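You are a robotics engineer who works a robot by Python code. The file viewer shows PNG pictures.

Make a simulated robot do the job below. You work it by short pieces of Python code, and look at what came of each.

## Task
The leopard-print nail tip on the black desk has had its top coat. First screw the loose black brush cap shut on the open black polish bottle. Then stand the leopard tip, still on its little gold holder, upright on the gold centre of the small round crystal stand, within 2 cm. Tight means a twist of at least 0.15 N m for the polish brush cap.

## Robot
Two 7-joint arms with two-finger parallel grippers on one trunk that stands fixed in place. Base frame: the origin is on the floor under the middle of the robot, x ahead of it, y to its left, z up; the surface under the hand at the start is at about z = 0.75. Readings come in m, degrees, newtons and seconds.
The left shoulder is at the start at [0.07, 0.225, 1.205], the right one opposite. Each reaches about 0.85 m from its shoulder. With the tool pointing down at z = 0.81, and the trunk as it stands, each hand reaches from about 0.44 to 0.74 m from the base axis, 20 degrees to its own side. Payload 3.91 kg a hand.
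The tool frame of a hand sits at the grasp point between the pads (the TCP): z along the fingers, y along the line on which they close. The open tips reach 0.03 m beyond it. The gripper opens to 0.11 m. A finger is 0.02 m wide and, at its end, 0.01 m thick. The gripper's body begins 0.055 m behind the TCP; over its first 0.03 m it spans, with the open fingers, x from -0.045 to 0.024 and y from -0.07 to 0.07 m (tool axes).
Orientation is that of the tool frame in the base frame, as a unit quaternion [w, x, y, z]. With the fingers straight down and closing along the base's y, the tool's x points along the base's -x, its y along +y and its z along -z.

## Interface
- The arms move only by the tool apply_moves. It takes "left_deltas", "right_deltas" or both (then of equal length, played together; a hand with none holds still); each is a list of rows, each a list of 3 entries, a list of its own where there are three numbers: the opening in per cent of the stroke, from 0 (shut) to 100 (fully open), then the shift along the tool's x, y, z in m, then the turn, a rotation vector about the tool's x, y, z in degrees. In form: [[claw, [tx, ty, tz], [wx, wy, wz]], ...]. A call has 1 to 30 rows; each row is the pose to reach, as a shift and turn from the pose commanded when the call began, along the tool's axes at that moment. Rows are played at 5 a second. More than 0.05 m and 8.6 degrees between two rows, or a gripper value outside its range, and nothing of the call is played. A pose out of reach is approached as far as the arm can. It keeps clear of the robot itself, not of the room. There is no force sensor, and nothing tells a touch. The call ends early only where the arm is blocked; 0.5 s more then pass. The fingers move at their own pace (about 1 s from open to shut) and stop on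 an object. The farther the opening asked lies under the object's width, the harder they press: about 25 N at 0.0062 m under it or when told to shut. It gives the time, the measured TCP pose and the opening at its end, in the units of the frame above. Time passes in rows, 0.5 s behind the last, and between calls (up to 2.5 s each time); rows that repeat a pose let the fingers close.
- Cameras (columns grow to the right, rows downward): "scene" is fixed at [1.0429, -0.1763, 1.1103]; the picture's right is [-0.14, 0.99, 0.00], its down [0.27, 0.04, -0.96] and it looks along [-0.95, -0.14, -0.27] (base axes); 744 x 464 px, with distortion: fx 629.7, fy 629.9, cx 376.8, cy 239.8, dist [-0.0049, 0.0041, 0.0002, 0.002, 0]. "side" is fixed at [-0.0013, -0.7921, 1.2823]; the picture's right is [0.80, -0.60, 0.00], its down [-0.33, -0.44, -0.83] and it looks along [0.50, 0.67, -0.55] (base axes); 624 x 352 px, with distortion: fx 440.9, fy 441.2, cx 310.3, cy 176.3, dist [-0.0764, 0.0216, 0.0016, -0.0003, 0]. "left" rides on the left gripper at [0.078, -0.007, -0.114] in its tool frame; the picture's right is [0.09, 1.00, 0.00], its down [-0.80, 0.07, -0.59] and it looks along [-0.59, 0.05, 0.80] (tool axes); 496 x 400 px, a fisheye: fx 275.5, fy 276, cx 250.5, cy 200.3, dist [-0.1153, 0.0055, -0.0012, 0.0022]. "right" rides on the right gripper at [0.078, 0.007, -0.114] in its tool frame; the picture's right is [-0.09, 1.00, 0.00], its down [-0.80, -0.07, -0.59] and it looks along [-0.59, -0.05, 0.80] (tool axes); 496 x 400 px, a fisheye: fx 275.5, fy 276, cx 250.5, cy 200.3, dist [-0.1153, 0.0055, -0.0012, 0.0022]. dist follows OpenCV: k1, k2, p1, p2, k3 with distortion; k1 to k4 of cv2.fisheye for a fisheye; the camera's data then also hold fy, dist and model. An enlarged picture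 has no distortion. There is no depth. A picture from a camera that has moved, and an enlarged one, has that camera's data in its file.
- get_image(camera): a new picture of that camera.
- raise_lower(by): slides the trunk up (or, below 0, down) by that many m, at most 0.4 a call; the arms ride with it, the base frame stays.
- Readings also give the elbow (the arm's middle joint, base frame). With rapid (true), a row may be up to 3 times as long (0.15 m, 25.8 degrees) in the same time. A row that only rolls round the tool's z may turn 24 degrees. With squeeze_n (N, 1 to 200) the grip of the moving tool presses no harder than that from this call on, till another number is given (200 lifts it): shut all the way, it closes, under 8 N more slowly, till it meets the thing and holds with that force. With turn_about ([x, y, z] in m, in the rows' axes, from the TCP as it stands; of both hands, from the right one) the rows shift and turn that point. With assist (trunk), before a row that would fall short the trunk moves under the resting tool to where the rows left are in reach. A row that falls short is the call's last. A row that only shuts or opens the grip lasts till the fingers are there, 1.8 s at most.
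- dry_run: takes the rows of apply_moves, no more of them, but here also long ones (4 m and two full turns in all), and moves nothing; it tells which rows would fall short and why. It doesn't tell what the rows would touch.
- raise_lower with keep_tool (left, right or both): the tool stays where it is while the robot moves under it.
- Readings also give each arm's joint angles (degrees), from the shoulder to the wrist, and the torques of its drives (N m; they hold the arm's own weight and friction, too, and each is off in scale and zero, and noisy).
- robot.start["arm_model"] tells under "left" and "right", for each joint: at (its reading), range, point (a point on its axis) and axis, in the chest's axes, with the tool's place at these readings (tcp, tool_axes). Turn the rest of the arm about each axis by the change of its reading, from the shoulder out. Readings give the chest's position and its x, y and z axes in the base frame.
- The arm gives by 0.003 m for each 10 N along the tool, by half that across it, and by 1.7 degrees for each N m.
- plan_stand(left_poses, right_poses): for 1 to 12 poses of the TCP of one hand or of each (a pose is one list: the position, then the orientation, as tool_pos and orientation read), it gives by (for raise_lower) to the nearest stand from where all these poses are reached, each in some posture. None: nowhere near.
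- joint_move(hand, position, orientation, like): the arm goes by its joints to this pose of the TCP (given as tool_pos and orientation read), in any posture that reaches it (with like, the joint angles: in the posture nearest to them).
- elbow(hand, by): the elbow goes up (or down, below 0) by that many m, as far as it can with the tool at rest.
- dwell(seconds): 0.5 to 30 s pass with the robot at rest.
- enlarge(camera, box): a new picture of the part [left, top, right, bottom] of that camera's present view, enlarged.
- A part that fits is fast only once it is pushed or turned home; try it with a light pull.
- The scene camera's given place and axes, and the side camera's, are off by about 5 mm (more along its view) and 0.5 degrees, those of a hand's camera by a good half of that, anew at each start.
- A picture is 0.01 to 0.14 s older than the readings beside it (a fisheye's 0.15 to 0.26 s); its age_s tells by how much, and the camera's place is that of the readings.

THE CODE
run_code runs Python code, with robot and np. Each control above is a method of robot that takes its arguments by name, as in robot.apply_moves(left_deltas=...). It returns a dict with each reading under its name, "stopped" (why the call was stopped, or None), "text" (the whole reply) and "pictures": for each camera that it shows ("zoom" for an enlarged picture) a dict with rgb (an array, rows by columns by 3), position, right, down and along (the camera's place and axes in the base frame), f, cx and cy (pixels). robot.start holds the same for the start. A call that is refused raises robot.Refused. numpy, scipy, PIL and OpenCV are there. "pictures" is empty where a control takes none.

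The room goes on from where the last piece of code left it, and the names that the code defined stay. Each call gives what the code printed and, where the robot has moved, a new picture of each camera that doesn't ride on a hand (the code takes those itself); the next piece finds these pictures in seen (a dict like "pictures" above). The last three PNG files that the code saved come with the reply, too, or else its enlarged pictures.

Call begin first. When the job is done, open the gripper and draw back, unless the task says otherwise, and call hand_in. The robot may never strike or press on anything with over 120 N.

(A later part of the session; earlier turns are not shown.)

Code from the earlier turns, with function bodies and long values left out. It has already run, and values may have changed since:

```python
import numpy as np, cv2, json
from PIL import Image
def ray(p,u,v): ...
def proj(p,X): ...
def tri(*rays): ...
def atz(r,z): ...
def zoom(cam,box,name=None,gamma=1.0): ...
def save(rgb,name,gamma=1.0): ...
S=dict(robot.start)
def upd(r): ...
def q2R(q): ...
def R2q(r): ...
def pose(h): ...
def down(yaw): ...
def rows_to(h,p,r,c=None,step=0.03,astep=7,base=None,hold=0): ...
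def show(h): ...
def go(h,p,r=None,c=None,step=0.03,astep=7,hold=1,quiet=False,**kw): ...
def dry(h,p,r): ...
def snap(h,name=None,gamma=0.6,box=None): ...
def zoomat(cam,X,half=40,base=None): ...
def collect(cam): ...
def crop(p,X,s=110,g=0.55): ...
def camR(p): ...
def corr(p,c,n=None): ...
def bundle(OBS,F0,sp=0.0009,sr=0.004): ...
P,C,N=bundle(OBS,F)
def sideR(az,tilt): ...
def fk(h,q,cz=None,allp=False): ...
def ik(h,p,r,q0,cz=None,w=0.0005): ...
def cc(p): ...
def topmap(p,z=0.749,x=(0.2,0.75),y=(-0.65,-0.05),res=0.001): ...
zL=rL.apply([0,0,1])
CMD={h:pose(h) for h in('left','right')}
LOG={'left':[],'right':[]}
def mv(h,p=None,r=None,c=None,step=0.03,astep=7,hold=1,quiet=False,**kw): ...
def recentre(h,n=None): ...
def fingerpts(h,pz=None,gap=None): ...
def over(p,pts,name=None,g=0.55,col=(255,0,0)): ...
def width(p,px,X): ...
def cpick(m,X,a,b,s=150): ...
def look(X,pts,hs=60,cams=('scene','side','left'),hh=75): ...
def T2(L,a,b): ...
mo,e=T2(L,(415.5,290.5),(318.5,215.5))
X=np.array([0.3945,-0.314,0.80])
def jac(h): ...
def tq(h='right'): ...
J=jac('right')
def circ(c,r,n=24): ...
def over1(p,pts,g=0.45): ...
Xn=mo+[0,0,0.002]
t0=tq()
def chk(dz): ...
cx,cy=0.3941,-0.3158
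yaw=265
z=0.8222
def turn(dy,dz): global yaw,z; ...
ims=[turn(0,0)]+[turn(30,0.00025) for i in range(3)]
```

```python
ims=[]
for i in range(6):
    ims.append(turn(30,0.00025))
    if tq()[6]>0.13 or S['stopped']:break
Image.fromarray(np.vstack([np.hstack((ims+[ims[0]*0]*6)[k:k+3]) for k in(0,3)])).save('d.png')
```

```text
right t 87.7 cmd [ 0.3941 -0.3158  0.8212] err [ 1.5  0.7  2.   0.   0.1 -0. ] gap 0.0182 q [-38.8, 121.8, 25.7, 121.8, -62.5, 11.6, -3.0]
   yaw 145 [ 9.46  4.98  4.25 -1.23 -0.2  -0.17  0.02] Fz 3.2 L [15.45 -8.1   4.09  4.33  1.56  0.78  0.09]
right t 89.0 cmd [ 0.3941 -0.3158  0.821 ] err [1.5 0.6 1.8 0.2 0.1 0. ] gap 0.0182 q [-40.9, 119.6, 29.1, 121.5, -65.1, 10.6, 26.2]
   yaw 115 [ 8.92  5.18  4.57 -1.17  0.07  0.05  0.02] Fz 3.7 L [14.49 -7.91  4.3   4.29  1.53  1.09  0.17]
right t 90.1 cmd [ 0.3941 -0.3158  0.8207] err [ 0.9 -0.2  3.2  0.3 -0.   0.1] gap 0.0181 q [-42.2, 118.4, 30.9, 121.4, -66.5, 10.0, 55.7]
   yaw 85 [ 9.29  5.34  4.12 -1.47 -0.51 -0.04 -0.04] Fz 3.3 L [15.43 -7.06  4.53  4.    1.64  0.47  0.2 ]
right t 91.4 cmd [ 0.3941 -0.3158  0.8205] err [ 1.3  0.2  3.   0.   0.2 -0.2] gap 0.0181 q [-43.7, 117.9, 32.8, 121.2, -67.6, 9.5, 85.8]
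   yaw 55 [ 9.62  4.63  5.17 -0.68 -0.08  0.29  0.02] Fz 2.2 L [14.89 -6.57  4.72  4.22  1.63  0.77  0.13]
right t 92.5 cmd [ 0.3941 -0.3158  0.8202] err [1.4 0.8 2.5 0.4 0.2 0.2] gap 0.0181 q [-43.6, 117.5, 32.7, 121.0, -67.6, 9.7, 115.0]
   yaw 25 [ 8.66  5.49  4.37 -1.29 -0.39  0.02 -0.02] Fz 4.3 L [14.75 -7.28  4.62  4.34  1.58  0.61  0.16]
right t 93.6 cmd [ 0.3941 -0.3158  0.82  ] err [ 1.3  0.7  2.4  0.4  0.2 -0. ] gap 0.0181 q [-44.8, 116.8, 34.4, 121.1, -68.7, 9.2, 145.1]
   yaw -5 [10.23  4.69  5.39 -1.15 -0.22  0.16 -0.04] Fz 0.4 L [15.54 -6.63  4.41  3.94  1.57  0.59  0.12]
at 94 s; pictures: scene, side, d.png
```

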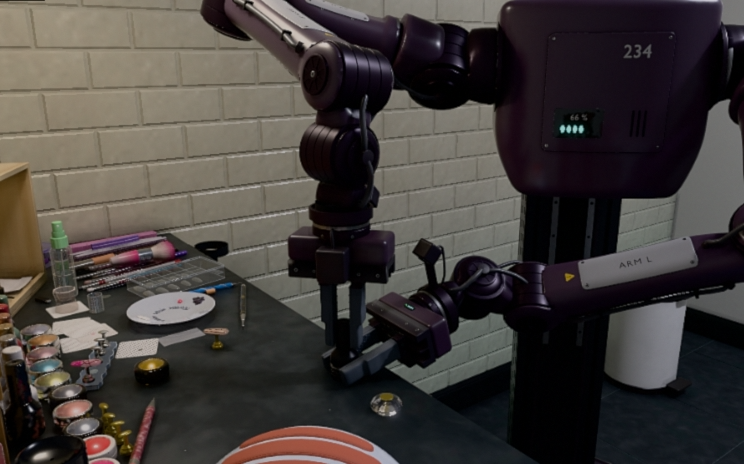

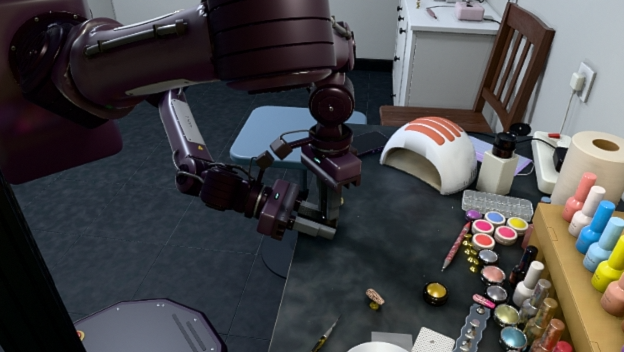

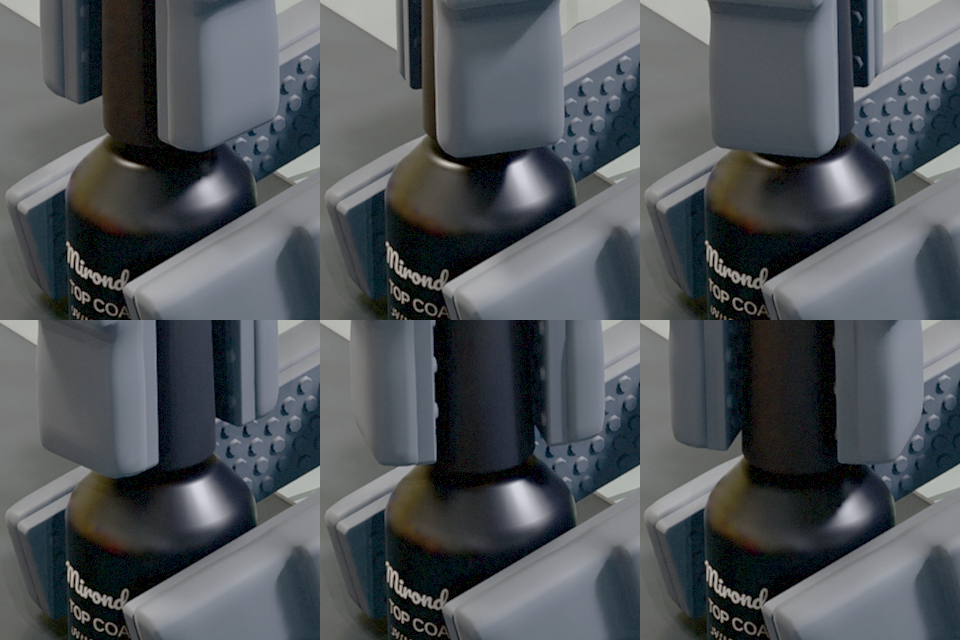

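```python
mv('right',c=28,hold=2)
s1=zoomat('scene',Xn,28)
z=0.8215
mv('right',[cx,cy,z],down(85),astep=8);mv('right',[cx,cy,z],down(175),astep=8);print(tq())
a,b,c=chk(-0.009)
mv('right',[cx,cy,z],down(235),astep=8);yaw=235;print(tq())
d=zoomat('right',Xn,60);save(d['rgb'],'c.png',0.5)
```

```text
right t 94.7 cmd [ 0.3941 -0.3158  0.82  ] err [ 0.9  0.7  2.5  0.3 -0.2 -0. ] gap 0.0311 q [-44.5, 116.3, 34.3, 121.4, -68.6, 8.7, 145.0]
right t 97.7 cmd [ 0.3941 -0.3158  0.8215] err [-0.3 -0.1  1.5  0.2 -0.1  0.1] gap 0.0311 q [-38.4, 121.3, 26.1, 122.1, -63.2, 11.6, 57.0]
right t 100.4 cmd [ 0.3941 -0.3158  0.8215] err [ 0.3  0.4  0.7  0.1  0.1 -0. ] gap 0.0311 q [-34.9, 126.7, 19.0, 122.4, -56.2, 13.7, -31.0]
[10.42  5.7   5.11 -1.76  0.09  0.1  -0.17]
right t 102.5 cmd [ 0.3941 -0.3158  0.8215] err [-0.4  0.7  2.1  0.1  0.1  0.3] gap 0.0311 q [-31.5, 133.0, 12.4, 123.4, -48.6, 16.0, -88.8]
[10.71  5.1   4.12 -1.85 -0.02  0.05  0.  ]
at 103 s; pictures: scene, side, a.png, b.png, c.png
```

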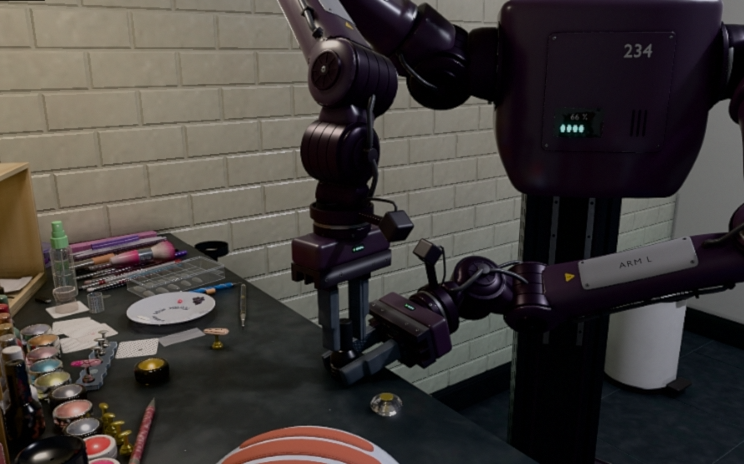

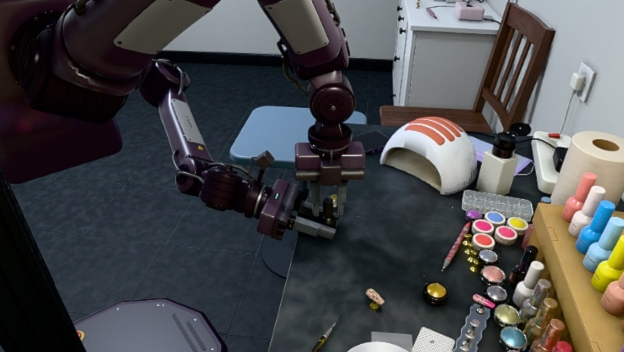

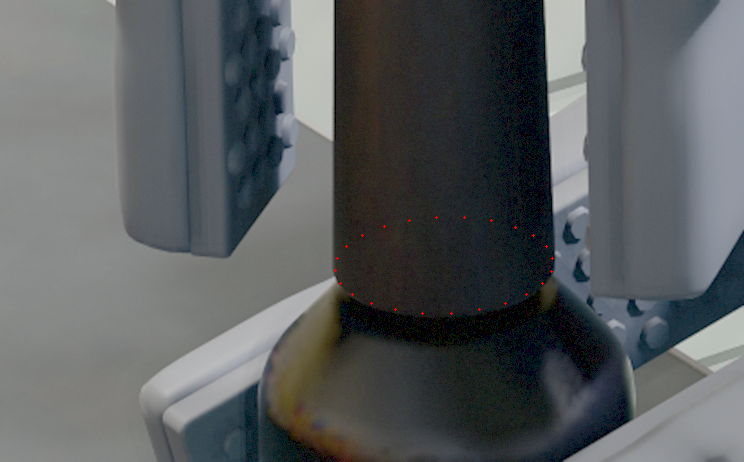

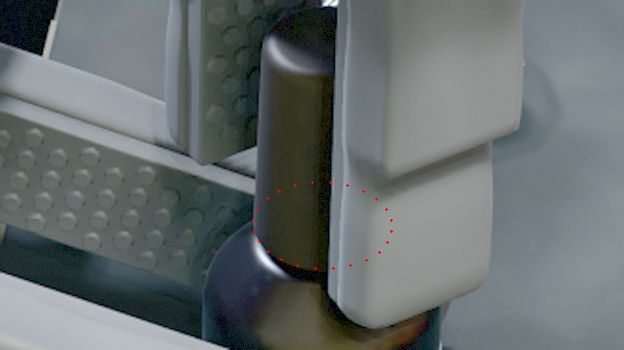

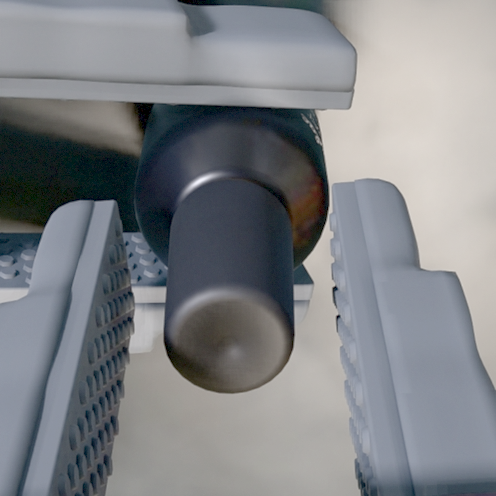

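```python
def avg(n=4):
    A=[];Bq=[]
    for i in range(n):
        upd(robot.dwell(seconds=0.5));A.append(tq());Bq.append(tq('left'))
    return np.mean(A,0),np.mean(Bq,0),np.std(A,0)[6]
print('free',avg(6))
z=0.8195
mv('right',[cx,cy,z],hold=1)
mv('right',c=0,hold=3,squeeze_n=20);print('gripped',avg())
ims=[]
for i in range(6):
    ims.append(turn(20,0.0002));A,Bq,sd=avg(3);print('      avg',A.round(2),Bq.round(2))
    if A[6]>0.12 or S['stopped']:break
Image.fromarray(np.vstack([np.hstack((ims+[ims[0]*0]*6)[k:k+3]) for k in(0,3)])).save('d.png')
```

```text
free (array([10.7367,  5.33  ,  4.3117, -2.2617,  0.005 ,  0.095 , -0.0833]), array([14.775 , -7.525 ,  4.2083,  4.2233,  1.4217,  0.81  ,  0.07  ]), np.float64(0.04818944098266987))
right t 106.0 cmd [ 0.3941 -0.3158  0.8195] err [0.2 0.7 2.6 0.1 0.1 0.1] gap 0.0311 q [-32.0, 133.1, 12.6, 123.2, -48.3, 15.8, -88.6]
right t 107.6 cmd [ 0.3941 -0.3158  0.8195] err [-0.2  0.2  2.7  0.3  0.2  0.1] gap 0.0184 q [-32.0, 133.0, 12.4, 123.1, -48.3, 16.0, -88.8]
gripped (array([10.09  ,  5.2025,  4.015 , -2.02  ,  0.04  ,  0.09  , -0.0925]), array([14.9   , -7.54  ,  4.255 ,  4.32  ,  1.46  ,  0.84  ,  0.0775]), np.float64(0.02384848003542364))
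right t 110.6 cmd [ 0.3941 -0.3158  0.8193] err [-0.2  0.2  2.7  0.2  0.2 -0.1] gap 0.0184 q [-33.0, 131.0, 14.5, 122.8, -50.9, 15.3, -69.3]
   yaw 215 [10.02  4.93  4.51 -2.55  0.19 -0.04  0.07] Fz 0.9 L [14.32 -7.2   4.47  4.38  1.48  0.98  0.09]
      avg [10.15  5.24  4.49 -2.    0.21 -0.03 -0.06] [14.83 -8.02  4.19  4.42  1.44  0.85  0.05]
right t 113.0 cmd [ 0.3941 -0.3158  0.8191] err [-0.3  0.7  2.7  0.1 -0.1 -0.2] gap 0.0184 q [-33.8, 129.0, 16.4, 122.9, -53.2, 14.1, -49.8]
   yaw 195 [ 9.82  5.04  4.64 -1.54  0.11  0.05 -0.04] Fz 1.7 L [14.56 -8.28  4.2   4.37  1.5   1.07  0.09]
      avg [10.06  5.17  4.49 -1.61  0.14  0.15 -0.07] [14.85 -8.54  4.3   4.59  1.44  1.07  0.08]
right t 115.4 cmd [ 0.3941 -0.3158  0.8189] err [-0.3  0.3  1.6  0.1 -0.1 -0. ] gap 0.0184 q [-34.7, 127.2, 18.3, 122.7, -55.3, 13.5, -30.7]
   yaw 175 [10.97  5.    4.95 -1.31  0.    0.13 -0.04] Fz -0.7 L [15.24 -7.78  4.4   4.61  1.41  0.84  0.1 ]
      avg [10.67  5.62  4.96 -1.84  0.08  0.21 -0.1 ] [15.09 -7.61  4.4   4.15  1.54  0.86  0.07]
right t 117.8 cmd [ 0.3941 -0.3158  0.8187] err [-0.4  0.3  1.6 -0.  -0.   0.5] gap 0.0184 q [-35.8, 125.7, 20.1, 122.6, -57.2, 12.8, -11.8]
   yaw 155 [10.65  5.01  5.3  -1.84 -0.03  0.12  0.27] Fz -0.9 L [15.37 -7.15  4.54  4.16  1.52  0.8   0.14]
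      avg [10.34  5.21  4.87 -1.79 -0.1   0.17  0.15] [14.99 -7.46  4.37  3.98  1.6   0.56  0.12]
at 119 s; pictures: scene, side, d.png
```

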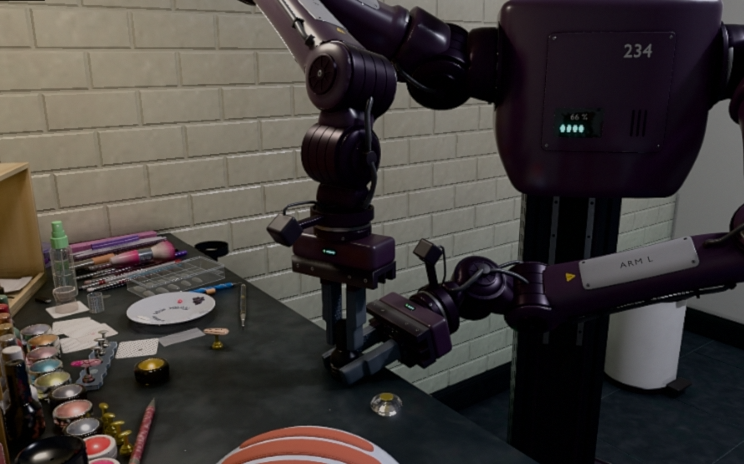

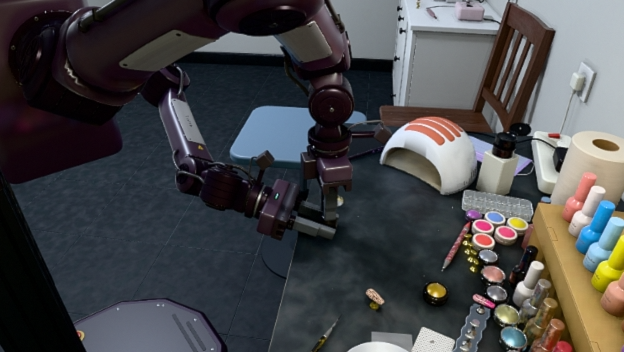

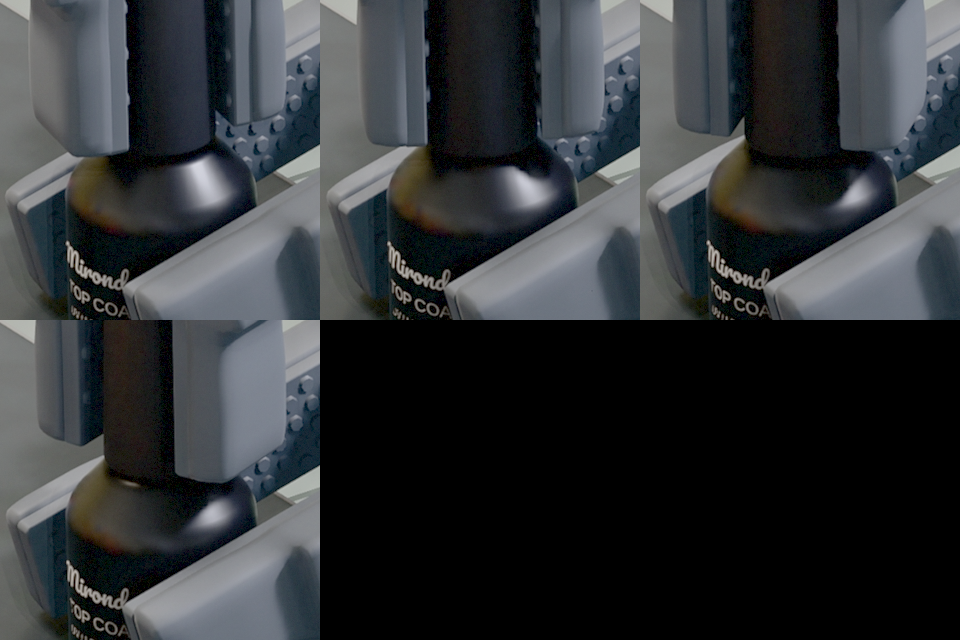

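```python
print(avg(6))
ims=[]
for i in range(2):
    ims.append(turn(6,0.0));A,Bq,sd=avg(8);print('      avg',A.round(2),Bq.round(2),sd)
    if A[6]>0.24 or S['stopped']:break
Image.fromarray(np.hstack(ims)).save('d.png')
```

```text
(array([10.4733,  5.5383,  4.9083, -1.655 , -0.0967,  0.18  ,  0.1067]), array([15.0067, -7.2   ,  4.435 ,  3.9517,  1.6183,  0.5633,  0.1183]), np.float64(0.03197221015541813))
right t 122.9 cmd [ 0.3941 -0.3158  0.8187] err [-1.2 -0.4  0.9  0.3  0.   0.3] gap 0.0184 q [-36.0, 125.1, 20.6, 122.4, -57.8, 12.7, -5.9]
   yaw 149 [10.08  5.14  4.85 -2.71 -0.43 -0.1   0.23] Fz 0.1 L [15.17 -6.98  4.23  3.7   1.72  0.41  0.18]
      avg [10.68  5.62  4.5  -2.45 -0.43 -0.18  0.17] [14.72 -6.14  4.16  3.68  1.7   0.12  0.15] 0.01920286436967152
right t 127.5 cmd [ 0.3941 -0.3158  0.8187] err [-1.3  0.   0.9  0.4 -0.   0.7] gap 0.0184 q [-36.3, 124.6, 21.1, 122.4, -58.2, 12.7, -0.5]
   yaw 143 [10.36  5.56  4.64 -2.78 -0.32 -0.06  0.19] Fz -0.4 L [14.27 -6.7   4.12  3.54  1.68  0.07  0.12]
      avg [10.85  5.45  4.86 -2.45 -0.33 -0.15  0.16] [14.44 -6.68  4.02  3.92  1.57  0.29  0.13] 0.038058343369095825
at 132 s; pictures: scene, side, d.png
```

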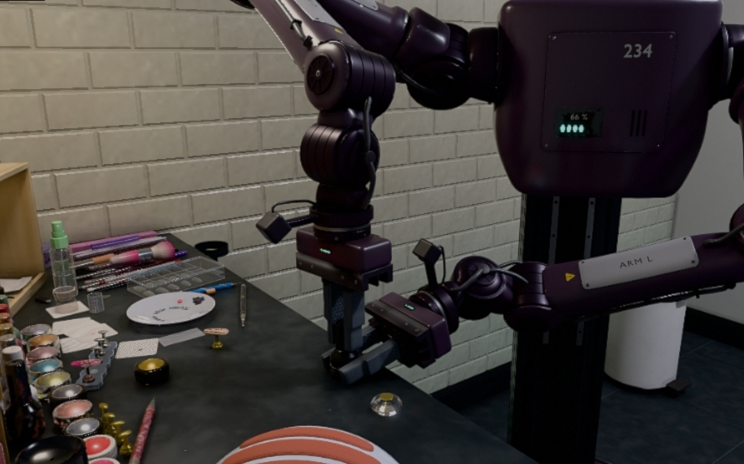

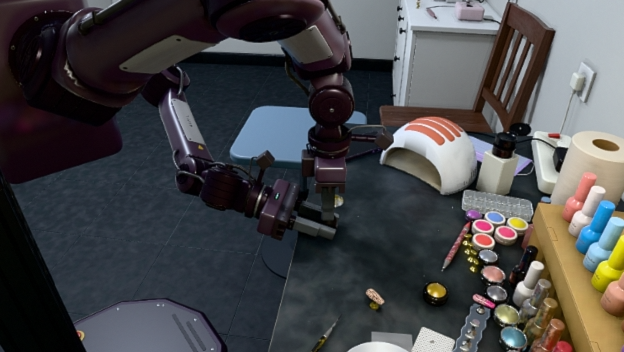

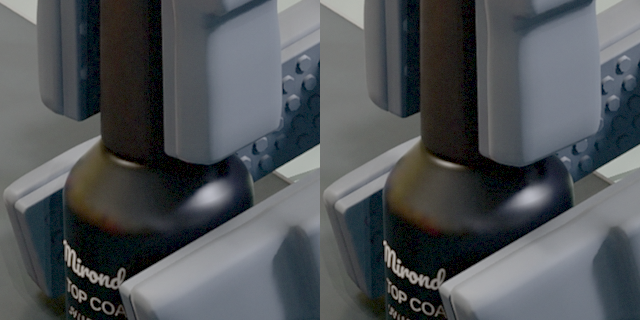

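```python
mv('right',c=0,hold=2,squeeze_n=25)
ims=[]
for i in range(2):
    ims.append(turn(7,0.0));A,Bq,sd=avg(8);print('      avg',A.round(2),Bq.round(2),sd)
    if A[6]>0.27 or S['stopped']:break
Image.fromarray(np.hstack(ims)).save('d.png')
```

```text
right t 132.2 cmd [ 0.3941 -0.3158  0.8187] err [-1.3  0.   0.9  0.4 -0.   0.6] gap 0.0183 q [-36.3, 124.6, 21.1, 122.4, -58.2, 12.7, -0.5]
right t 132.8 cmd [ 0.3941 -0.3158  0.8187] err [-0.3  0.6  1.  -0.1  0.1  0.3] gap 0.0184 q [-36.9, 124.5, 21.9, 122.1, -58.9, 12.6, 6.7]
   yaw 136 [10.56  5.86  4.76 -2.53 -0.37 -0.28  0.19] Fz -0.9 L [13.79 -6.78  4.04  3.76  1.61  0.37  0.12]
      avg [11.15  5.76  4.95 -2.45 -0.19 -0.23  0.1 ] [14.27 -6.87  3.9   4.14  1.44  0.39  0.1 ] 0.04121210380458634
right t 137.5 cmd [ 0.3941 -0.3158  0.8187] err [-0.2  1.   1.1 -0.  -0.1  0.3] gap 0.0182 q [-37.7, 123.1, 23.5, 122.1, -60.3, 11.8, 13.4]
   yaw 129 [10.9   5.08  5.44 -2.35 -0.08  0.04  0.04] Fz -1.9 L [14.57 -6.69  4.    4.34  1.49  0.63  0.13]
      avg [10.71  5.43  5.05 -1.77 -0.1  -0.01  0.1 ] [14.45 -7.4   4.11  4.11  1.48  0.59  0.12] 0.036721077053920956
at 142 s; pictures: scene, side, d.png
```

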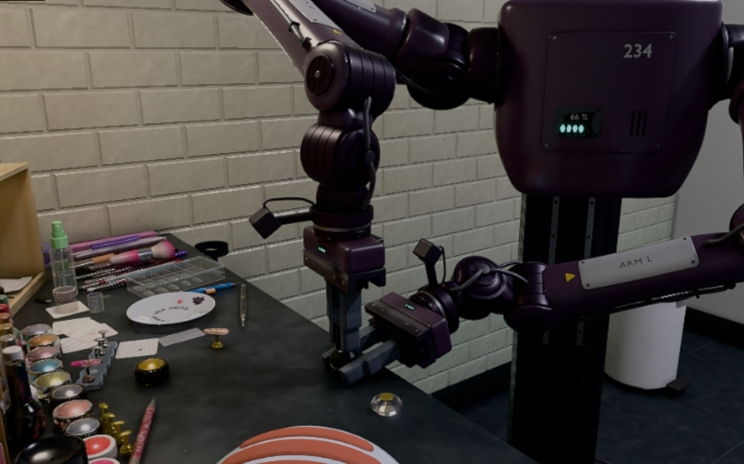

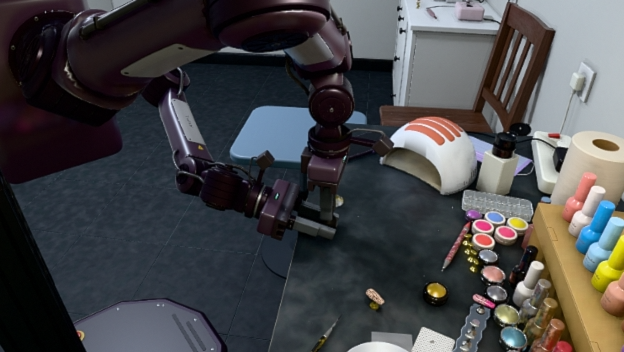

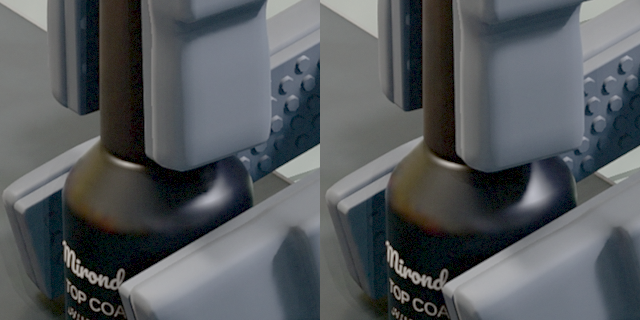

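```python
mv('right',c=28,hold=2)
yaw=190;mv('right',[cx,cy,z],down(yaw),astep=8)
print('free',avg(8))
Xc=mo+[0,0,0.007]
h1=zoomat('scene',Xc,36)
mv('right',c=0,hold=3,squeeze_n=25)
for i in range(5):
    turn(8,0.0);A,Bq,sd=avg(4);print('      avg',A.round(2),Bq.round(2),sd)
    if A[6]>0.3 or S['stopped']:break
mv('right',c=28,hold=2)
yaw=190;mv('right',[cx,cy,z],down(yaw),astep=8)
h2=zoomat('scene',Xc,36)
save(np.hstack([h1['rgb'][:,200:560],h2['rgb'][:,200:560]]),'d.png',0.45)
```

```text
right t 142.7 cmd [ 0.3941 -0.3158  0.8187] err [-0.4  0.8  1.2  0.1 -0.   0.3] gap 0.031 q [-37.7, 123.0, 23.4, 122.1, -60.3, 11.8, 13.4]
right t 144.9 cmd [ 0.3941 -0.3158  0.8187] err [ 0.   0.4  0.8  0.2 -0.2  0.1] gap 0.031 q [-34.0, 128.5, 16.6, 122.7, -53.4, 14.0, -45.5]
free (array([10.7225,  5.63  ,  4.6225, -1.8762,  0.0025,  0.0612, -0.0625]), array([14.8388, -7.3575,  4.1937,  4.1387,  1.435 ,  0.7438,  0.0762]), np.float64(0.03269174207655505))
right t 150.3 cmd [ 0.3941 -0.3158  0.8187] err [-0.2  0.6  0.8  0.4 -0.1 -0. ] gap 0.018 q [-34.0, 128.5, 16.6, 122.7, -53.4, 14.2, -45.4]
right t 151.0 cmd [ 0.3941 -0.3158  0.8187] err [-1.   0.5  0.8  0.3  0.   0.7] gap 0.0181 q [-34.3, 127.8, 17.3, 122.7, -54.3, 13.8, -38.3]
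   yaw 182 [ 9.8   5.28  4.52 -2.27  0.03  0.    0.24] Fz 1.3 L [14.27 -7.74  4.14  3.91  1.62  0.47  0.11]
      avg [10.26  5.52  4.35 -2.2   0.06 -0.04  0.23] [14.74 -7.39  4.19  4.13  1.58  0.49  0.12] 0.02121320343559643
right t 153.8 cmd [ 0.3941 -0.3158  0.8187] err [-0.9  0.7  0.8  0.2 -0.   0.4] gap 0.0179 q [-34.7, 127.2, 18.1, 122.7, -55.1, 13.5, -30.4]
   yaw 174 [10.2   5.1   4.6  -1.91 -0.05  0.12  0.35] Fz 0.8 L [15.27 -6.92  4.23  4.24  1.6   0.65  0.13]
      avg [10.47  5.47  4.72 -1.9  -0.03  0.16  0.21] [14.81 -7.36  4.36  3.99  1.62  0.48  0.12] 0.02947456530637898
right t 156.6 cmd [ 0.3941 -0.3158  0.8187] err [-1.2  1.   0.8  0.3  0.2  0.6] gap 0.0183 q [-35.2, 126.6, 18.9, 122.5, -56.0, 13.5, -22.6]
   yaw 166 [10.66  5.28  5.25 -2.46 -0.01 -0.1   0.31] Fz -1.4 L [13.7  -7.64  4.06  4.28  1.52  0.67  0.1 ]
      avg [11.16  5.51  5.27 -2.77  0.2  -0.21  0.26] [13.5  -8.4   3.69  4.77  1.22  0.79  0.1 ] 0.028722813232690138
right t 159.4 cmd [ 0.3941 -0.3158  0.8187] err [-0.3 -0.1  1.3  0.2 -0.   0.6] gap 0.0186 q [-35.6, 126.0, 19.7, 122.4, -56.7, 13.0, -14.8]
   yaw 158 [10.71  6.02  5.3  -2.51  0.19  0.05  0.18] Fz -1.9 L [14.35 -8.15  3.78  4.83  1.12  0.99  0.09]
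      avg [10.94  5.5   5.1  -1.92  0.22  0.04  0.17] [14.28 -8.14  3.98  4.44  1.32  0.81  0.07] 0.04415880433163923
right t 162.2 cmd [ 0.3941 -0.3158  0.8187] err [-0.8 -0.4  1.3  0.3  0.1  0.5] gap 0.0185 q [-36.7, 124.5, 21.4, 122.2, -58.3, 12.4, -7.3]
   yaw 150 [10.37  5.43  4.6  -1.85 -0.04  0.06  0.16] Fz 0.3 L [14.39 -7.55  4.25  3.93  1.48  0.39  0.12]
      avg [10.64  5.54  4.64 -1.98 -0.16  0.04  0.12] [14.91 -6.97  4.27  3.85  1.6   0.42  0.12] 0.020615528128088305
right t 165.2 cmd [ 0.3941 -0.3158  0.8187] err [-0.5  0.3  2.2  0.4  0.   0.1] gap 0.0314 q [-36.7, 124.4, 21.4, 122.2, -58.4, 12.5, -6.9]
right t 166.7 cmd [ 0.3941 -0.3158  0.8187] err [0.  0.6 2.4 0.3 0.1 0.2] gap 0.0314 q [-34.4, 128.5, 17.1, 122.5, -53.7, 14.1, -45.5]
at 167 s; pictures: scene, side, d.png
```

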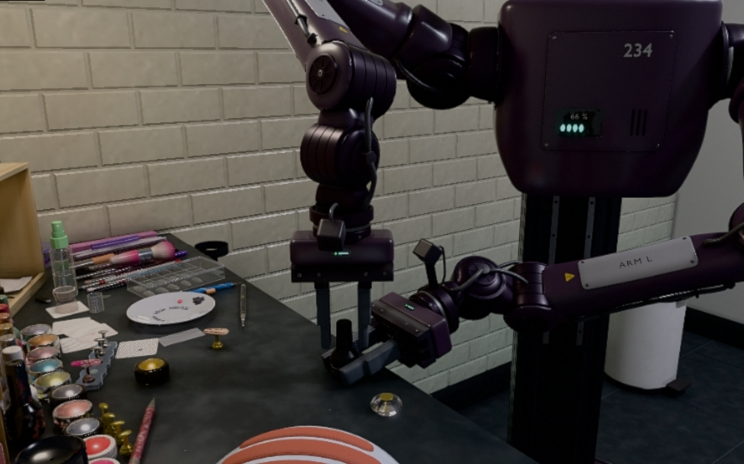

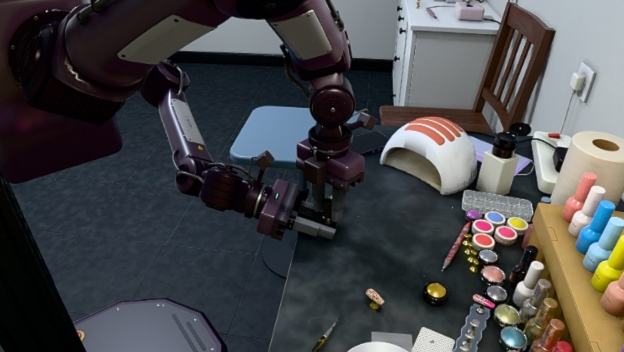

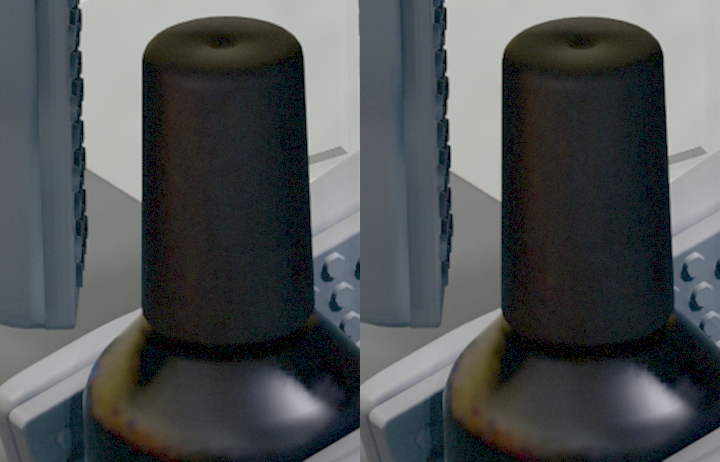

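```python
mv('right',c=0,hold=3,squeeze_n=15)
mv('left',c=55,hold=3)
pl=CMD['left'][0]
mv('left',pl-0.03*zL+[0,0,0.002],step=0.008)
mv('left',pl-0.08*zL+[0,0,0.005],step=0.015)
mv('left',[0.36,-0.16,0.87],step=0.025)
mv('right',[cx,cy,z+0.012],step=0.004)
za=zoomat('scene',mo,60);save(za['rgb'],'a.png',0.55)
```

```text
right t 168.4 cmd [ 0.3941 -0.3158  0.8187] err [ 0.2 -0.1  1.2  0.2 -0.2  0.1] gap 0.0184 q [-34.4, 128.2, 16.9, 122.7, -53.6, 13.7, -45.5]
left t 170.0 cmd [ 0.3846 -0.3047  0.7698] err [-0.1 -0.2 -1.7 -0.   0.1  0. ] gap 0.0607 q [51.4, -7.1, -112.4, 82.4, 35.4, -42.5, -125.1]
left t 171.4 cmd [ 0.3652 -0.2832  0.7796] err [-0.6 -0.   0.6 -0.   0.1  0. ] gap 0.0607 q [52.7, -3.9, -114.9, 89.8, 40.3, -45.8, -128.4]
left t 172.6 cmd [ 0.3329 -0.2473  0.7955] err [ 0.9 -0.4 -0.   0.1  0.1  0. ] gap 0.0607 q [54.9, -0.4, -119.9, 100.6, 50.8, -50.3, -135.6]
left t 174.7 cmd [ 0.36 -0.16  0.87] err [-0.8 -0.4 -1.2  0.1  0.1  0. ] gap 0.0607 q [64.6, 18.6, -115.8, 122.8, 45.0, -52.3, -134.9]
right t 175.8 cmd [ 0.3941 -0.3158  0.8307] err [ 0.2 -0.6 -0.   0.2 -0.2  0.1] gap 0.0184 q [-31.8, 127.9, 16.6, 123.2, -55.0, 15.3, -45.9]
at 176 s; pictures: scene, side, a.png
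```

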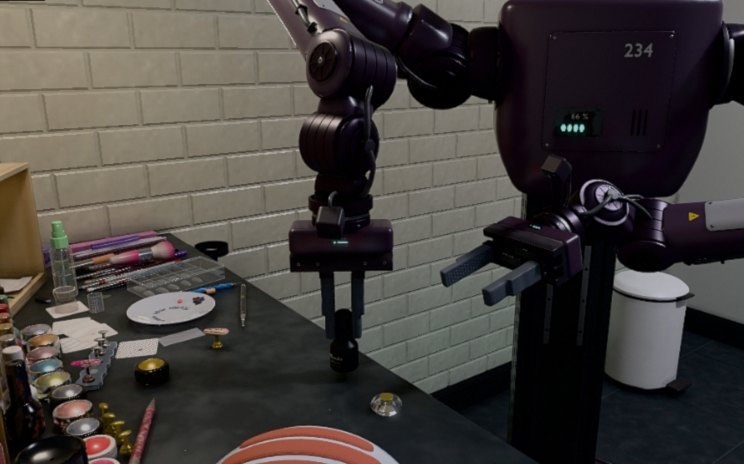

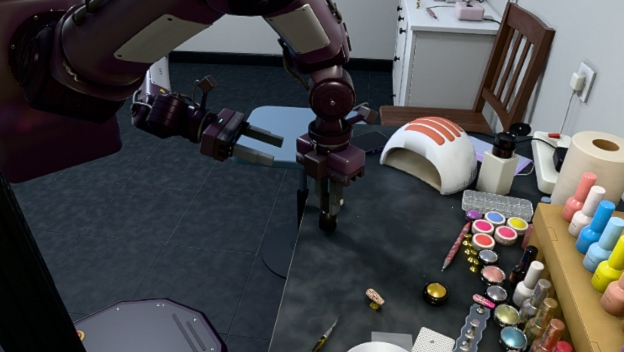

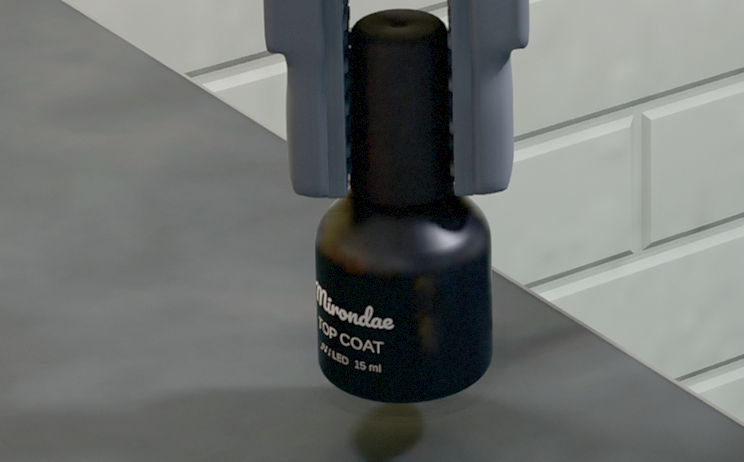

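```python
mv('right',[cx,cy,z+0.025],step=0.008)
mv('right',[0.4503,-0.460,z+0.025],step=0.015)
mv('right',[0.4503,-0.460,z+0.005],step=0.005)
mv('right',[0.4503,-0.460,z-0.0005],step=0.002,hold=2);print(tq())
mv('right',c=36,hold=3)
mv('right',[0.4503,-0.460,0.89],step=0.012)
za=zoomat('scene',[0.45,-0.4586,0.79],70);over(za,[P['mouth']],'a.png')
zb=zoomat('scene',[0.40,-0.33,0.76],90);save(zb['rgb'],'b.png',0.55)
```

```text
right t 176.7 cmd [ 0.3941 -0.3158  0.8437] err [ 0.2  0.7  1.3  0.2 -0.1  0.1] gap 0.0184 q [-29.4, 127.9, 16.8, 123.7, -56.5, 17.0, -45.7]
right t 179.4 cmd [ 0.4503 -0.46    0.8437] err [-0.9  1.1  0.6  0.1 -0.2  0.1] gap 0.0184 q [-31.0, 126.6, 6.3, 98.1, -55.3, 26.3, -71.3]
right t 180.9 cmd [ 0.4503 -0.46    0.8237] err [ 2.4 -0.2 -0.9  0.1 -0.2  0.1] gap 0.0184 q [-34.8, 126.2, 7.1, 97.4, -52.9, 24.7, -70.6]
right t 182.5 cmd [ 0.4503 -0.46    0.8182] err [ 0.1  1.   1.9  0.1 -0.2  0.1] gap 0.0184 q [-35.5, 126.1, 7.2, 97.3, -52.4, 24.4, -70.4]
[10.49  7.2   4.71 -3.09  0.12 -0.01 -0.01]
right t 184.1 cmd [ 0.4503 -0.46    0.8182] err [ 1.7  0.9 -0.7  0.2 -0.2  0.1] gap 0.0396 q [-35.6, 126.0, 7.2, 97.3, -52.3, 24.3, -70.4]
right t 185.7 cmd [ 0.4503 -0.46    0.89  ] err [ 0.7 -0.9  0.2  0.2 -0.2  0.1] gap 0.0396 q [-24.7, 128.9, 5.2, 98.1, -59.5, 31.0, -72.7]
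at 186 s; pictures: scene, side, a.png, b.png
```

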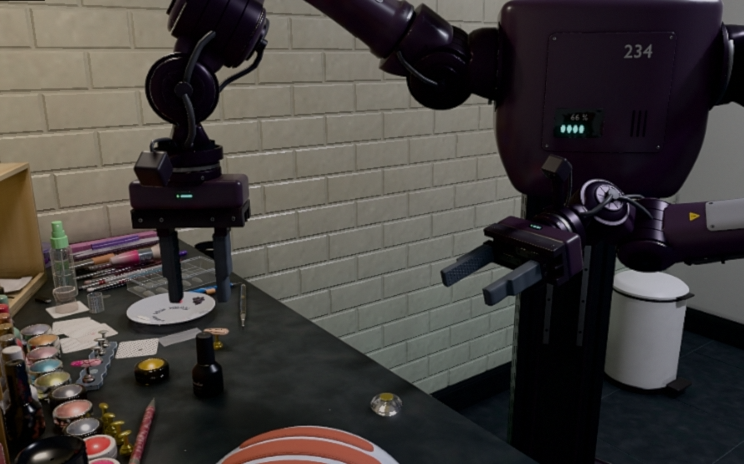

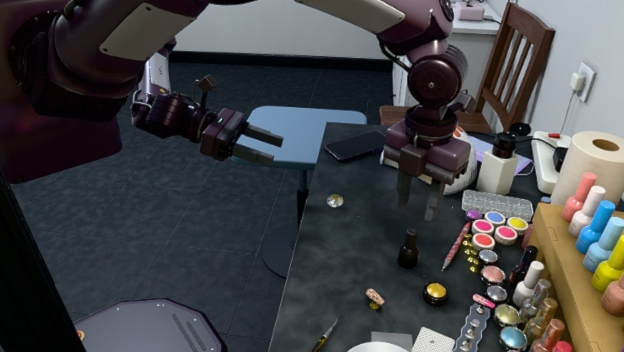

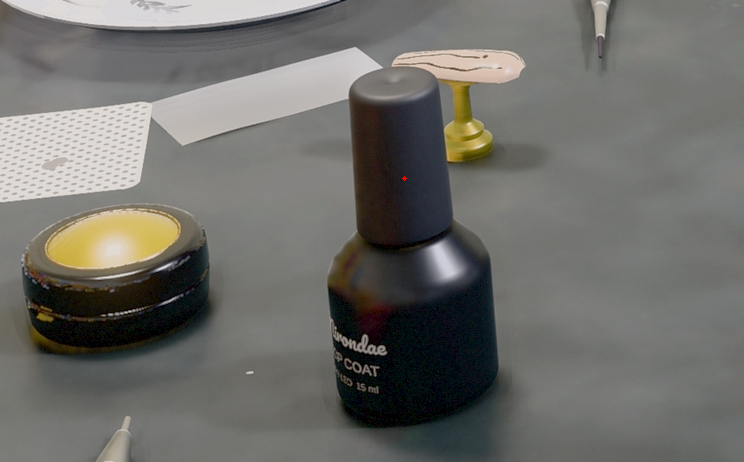

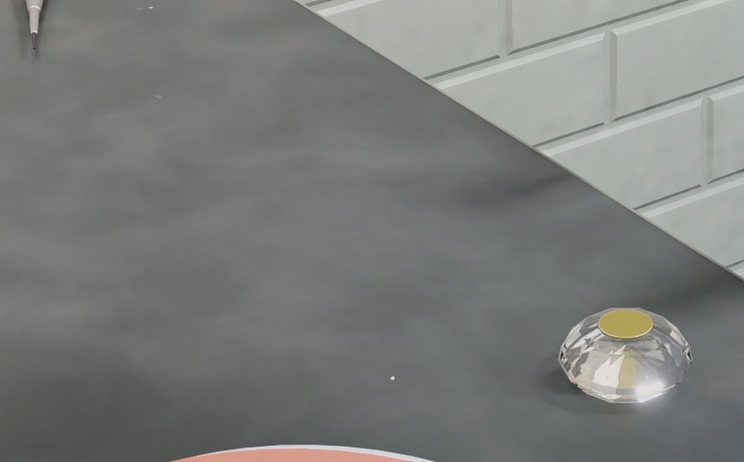

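```python
mv('right',[0.3426,-0.488,0.89],down(180),step=0.02)
mv('right',[0.3426,-0.488,0.85],step=0.015)
NX=np.array([0.3426,-0.488,0.762])
n1=zoomat('scene',NX,24);n2=zoomat('side',NX,26);n3=zoomat('right',NX,45)
save(n1['rgb'],'a.png',0.7);save(n2['rgb'],'b.png',0.7);save(n3['rgb'],'c.png',0.8)
for n in(n1,n2,n3):print(n['f'],width(n,1,NX)*1000,'mm/px')
```

```text
right t 187.4 cmd [ 0.3426 -0.488   0.89  ] err [ 0.3 -0.6  0.4  0.3 -0.2  0.1] gap 0.0396 q [11.4, 121.1, -24.1, 113.9, -66.8, 23.4, -70.9]
right t 188.5 cmd [ 0.3426 -0.488   0.85  ] err [-0.7 -1.  -0.5  0.3 -0.2  0.1] gap 0.0396 q [8.0, 117.1, -26.0, 113.4, -63.5, 18.1, -70.5]
9666.8 0.08377182878108401 mm/px
5198.9 0.12721770790323755 mm/px
1334.8 0.15763351790307856 mm/px
at 189 s; pictures: scene, side, a.png, b.png, c.png
```

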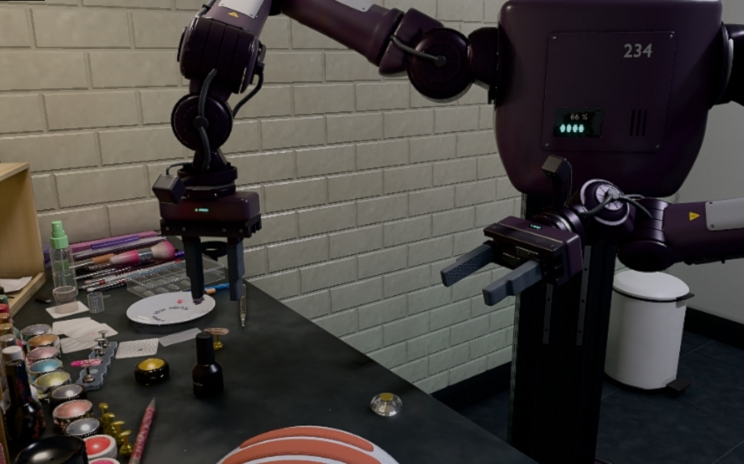

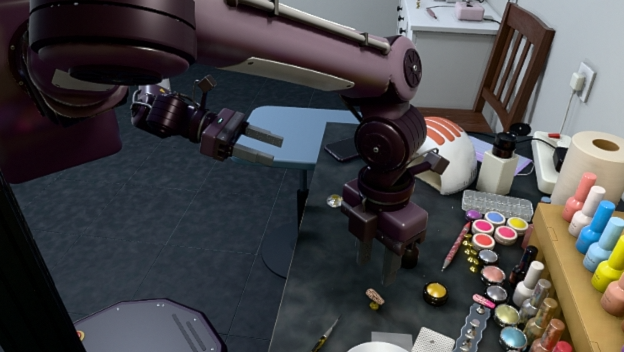

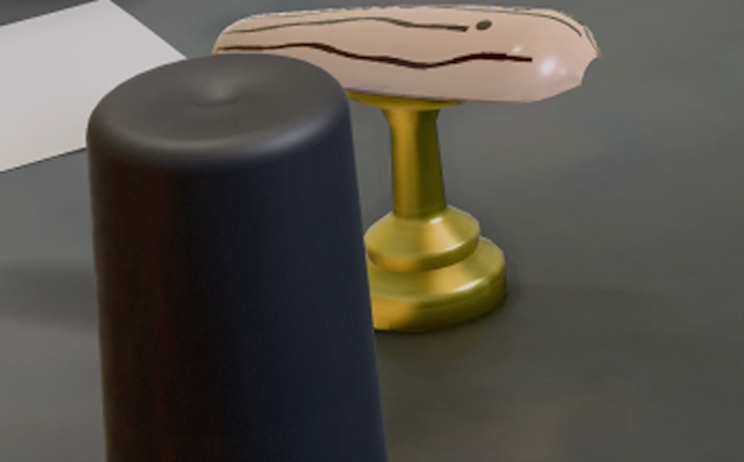

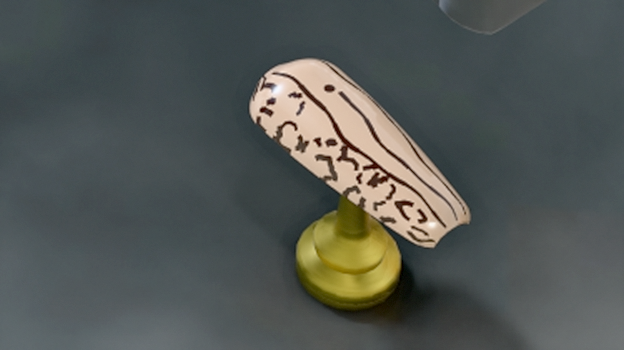

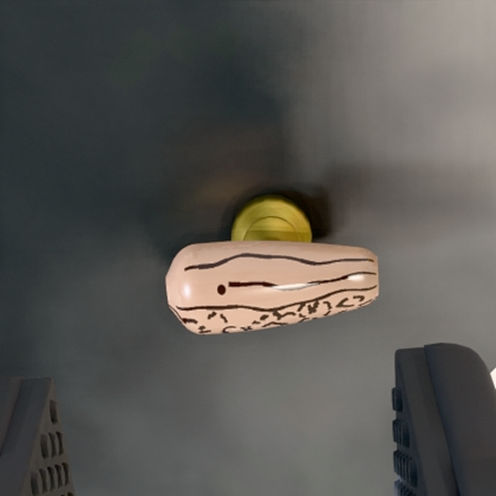

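```python
hb,e=tri(ray(cc(n1),419,208),ray(cc(n2),352,227));print('stem foot',hb,e)
print('base from hand cam',atz(ray(cc(n3),272,231),0.750),'side',atz(ray(cc(n2),348,262),0.7490))
w1=atz(ray(cc(n3),167,286),0.772);w2=atz(ray(cc(n3),379,274),0.772);print(w1,w2,np.degrees(np.arctan2(*(w1-w2)[[1,0]])))
w1s=tri(ray(cc(n1),594,58),ray(cc(n2),258,82));print(w1s)
print('desk z at base',proj(cc(n1),[[hb[0]+0.0068,hb[1],zz] for zz in(0.746,0.747,0.748,0.750)]))
mv('left',[0.38,0.03,0.93],step=0.03)
print(S['right_elbow'])
```

```text
stem foot [ 0.3413 -0.4933  0.7554] [0.0001, 0.0001]
base from hand cam [ 0.3434 -0.4941  0.75  ] side [ 0.3412 -0.4936  0.749 ]
[ 0.344 -0.478  0.772] [ 0.3433 -0.5101  0.772 ] 88.60145244029495
(array([ 0.339 , -0.4774,  0.7692]), [0.0002, 0.0002])
desk z at base [[394.4333 345.6341]
 [393.5122 334.779 ]
 [392.5905 323.9164]
 [390.7451 302.1687]]
left t 190.7 cmd [0.38 0.03 0.93] err [ -3.1 -40.6 -14.3   0.    0.2   0. ] gap 0.0607 q [103.5, 44.3, -146.4, 144.1, 43.3, -38.5, -115.3]
[0.0722, -0.4988, 1.2244]
at 191 s; pictures: scene, side
```

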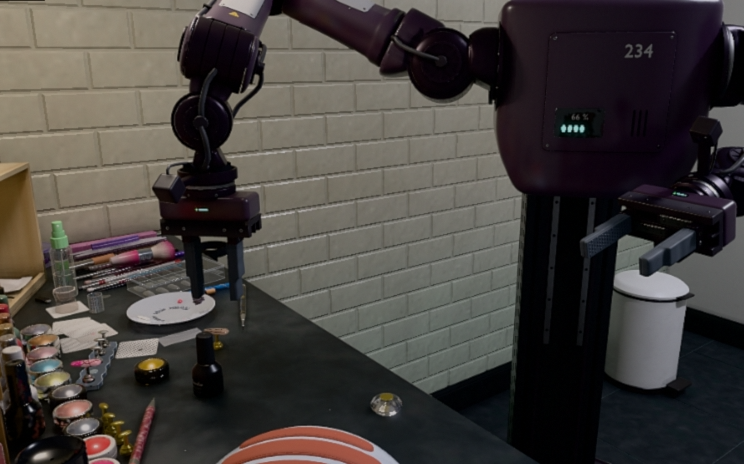

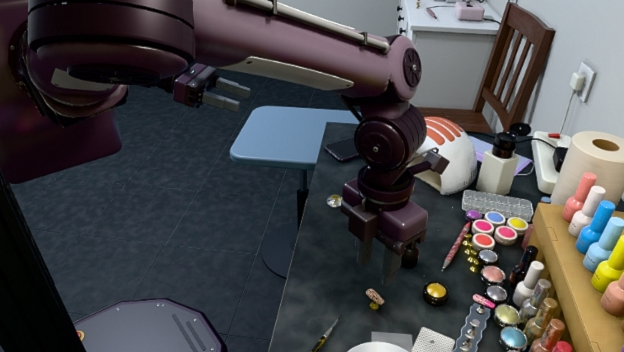

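```python
CMD['left']=pose('left');LOG['left']=[]
HB=np.array([0.3414,-0.4935,0.7472])
nx,ny=0.3414,-0.4992
mv('right',[nx,ny,0.85],down(268.6),c=29,astep=8)
mv('right',[nx,ny,0.81],step=0.012)
mv('right',[nx,ny,0.786],step=0.005,hold=2)
pts=fingerpts('right',CMD['right'])+circ(HB,0.0068,12)
L=look(HB+[0,0,0.012],pts,34,cams=('scene','side','right'),hh=60)
```

```text
right t 193.4 cmd [ 0.3414 -0.4992  0.85  ] err [-0.2  1.5  0.2  0.2  0.1  0.2] gap 0.0322 q [-1.2, 128.2, -28.0, 113.6, -48.5, 24.4, -155.4]
right t 194.6 cmd [ 0.3414 -0.4992  0.81  ] err [ 0.3  1.1 -0.1  0.2 -0.1 -0.1] gap 0.0322 q [-6.4, 123.7, -27.3, 112.0, -46.2, 19.5, -155.3]
right t 196.1 cmd [ 0.3414 -0.4992  0.786 ] err [-0.7  0.9 -0.6  0.2 -0.1 -0.1] gap 0.0322 q [-10.1, 120.9, -26.2, 110.6, -45.0, 16.7, -155.7]
at 196 s; pictures: scene, side, a.png, b.png, c.png
```

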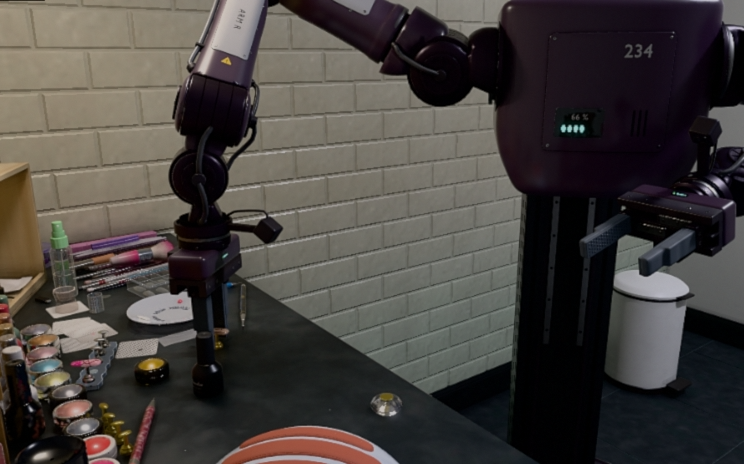

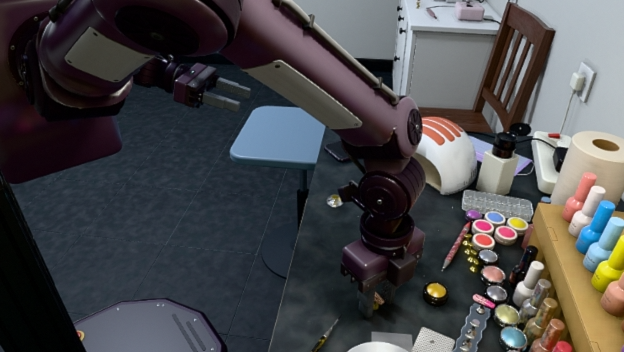

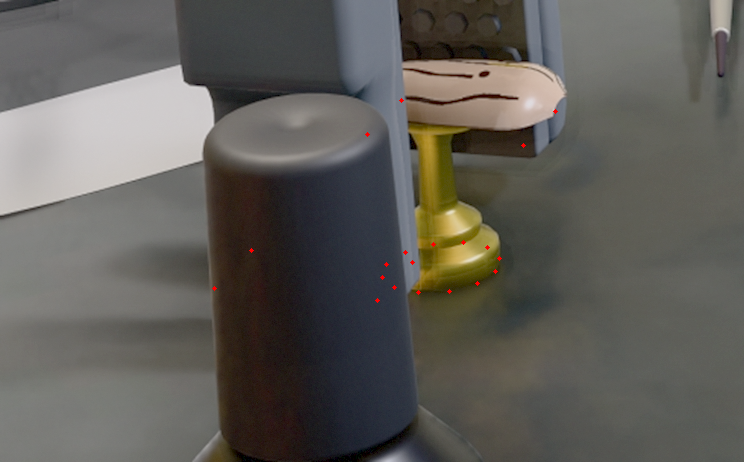

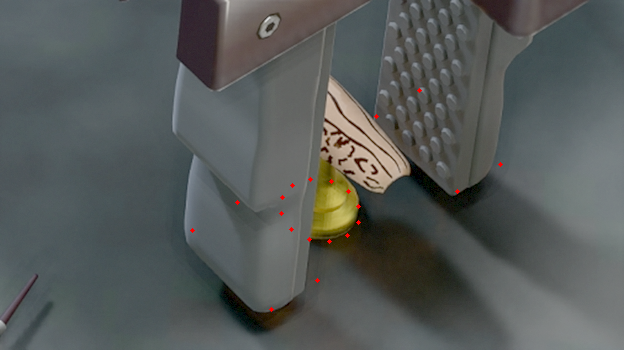

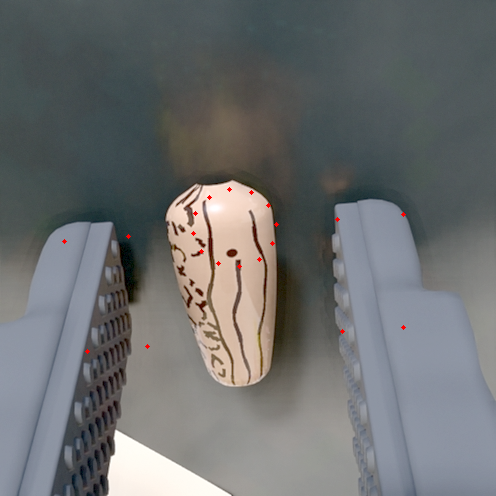

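```python
nx,ny,nz=0.3414,-0.5003,0.7803
t0=tq();J=jac('right')
mv('right',[nx,ny,nz],step=0.002,hold=2);d=tq()-t0;print('Fz',-(J[2]@d)/(J[2]@J[2]))
p1=zoomat('side',HB+[0,0,0.012],34);p1s=zoomat('scene',HB+[0,0,0.012],34)
mv('right',c=0,hold=6,squeeze_n=5)
p2=zoomat('side',HB+[0,0,0.012],34);p2s=zoomat('scene',HB+[0,0,0.012],34);p3=zoomat('right',HB+[0,0,0.012],60)
save(np.hstack([p1['rgb'][:,120:560],p2['rgb'][:,120:560]]),'a.png',0.55);save(np.hstack([p1s['rgb'][:,200:640],p2s['rgb'][:,200:640]]),'b.png',0.55);save(p3['rgb'],'c.png',0.6)
```

```text
right t 197.2 cmd [ 0.3414 -0.5003  0.7803] err [-0.8  1.1 -0.1  0.2 -0.  -0.1] gap 0.0322 q [-11.3, 120.1, -25.7, 110.1, -44.8, 16.1, -155.9]
Fz 2.8252967789893098
right t 201.6 cmd [ 0.3414 -0.5003  0.7803] err [-1.1  1.1 -0.1  0.2 -0.  -0.1] gap 0.0135 q [-11.2, 120.2, -25.8, 110.1, -44.7, 16.1, -155.9]
at 202 s; pictures: scene, side, a.png, b.png, c.png
```

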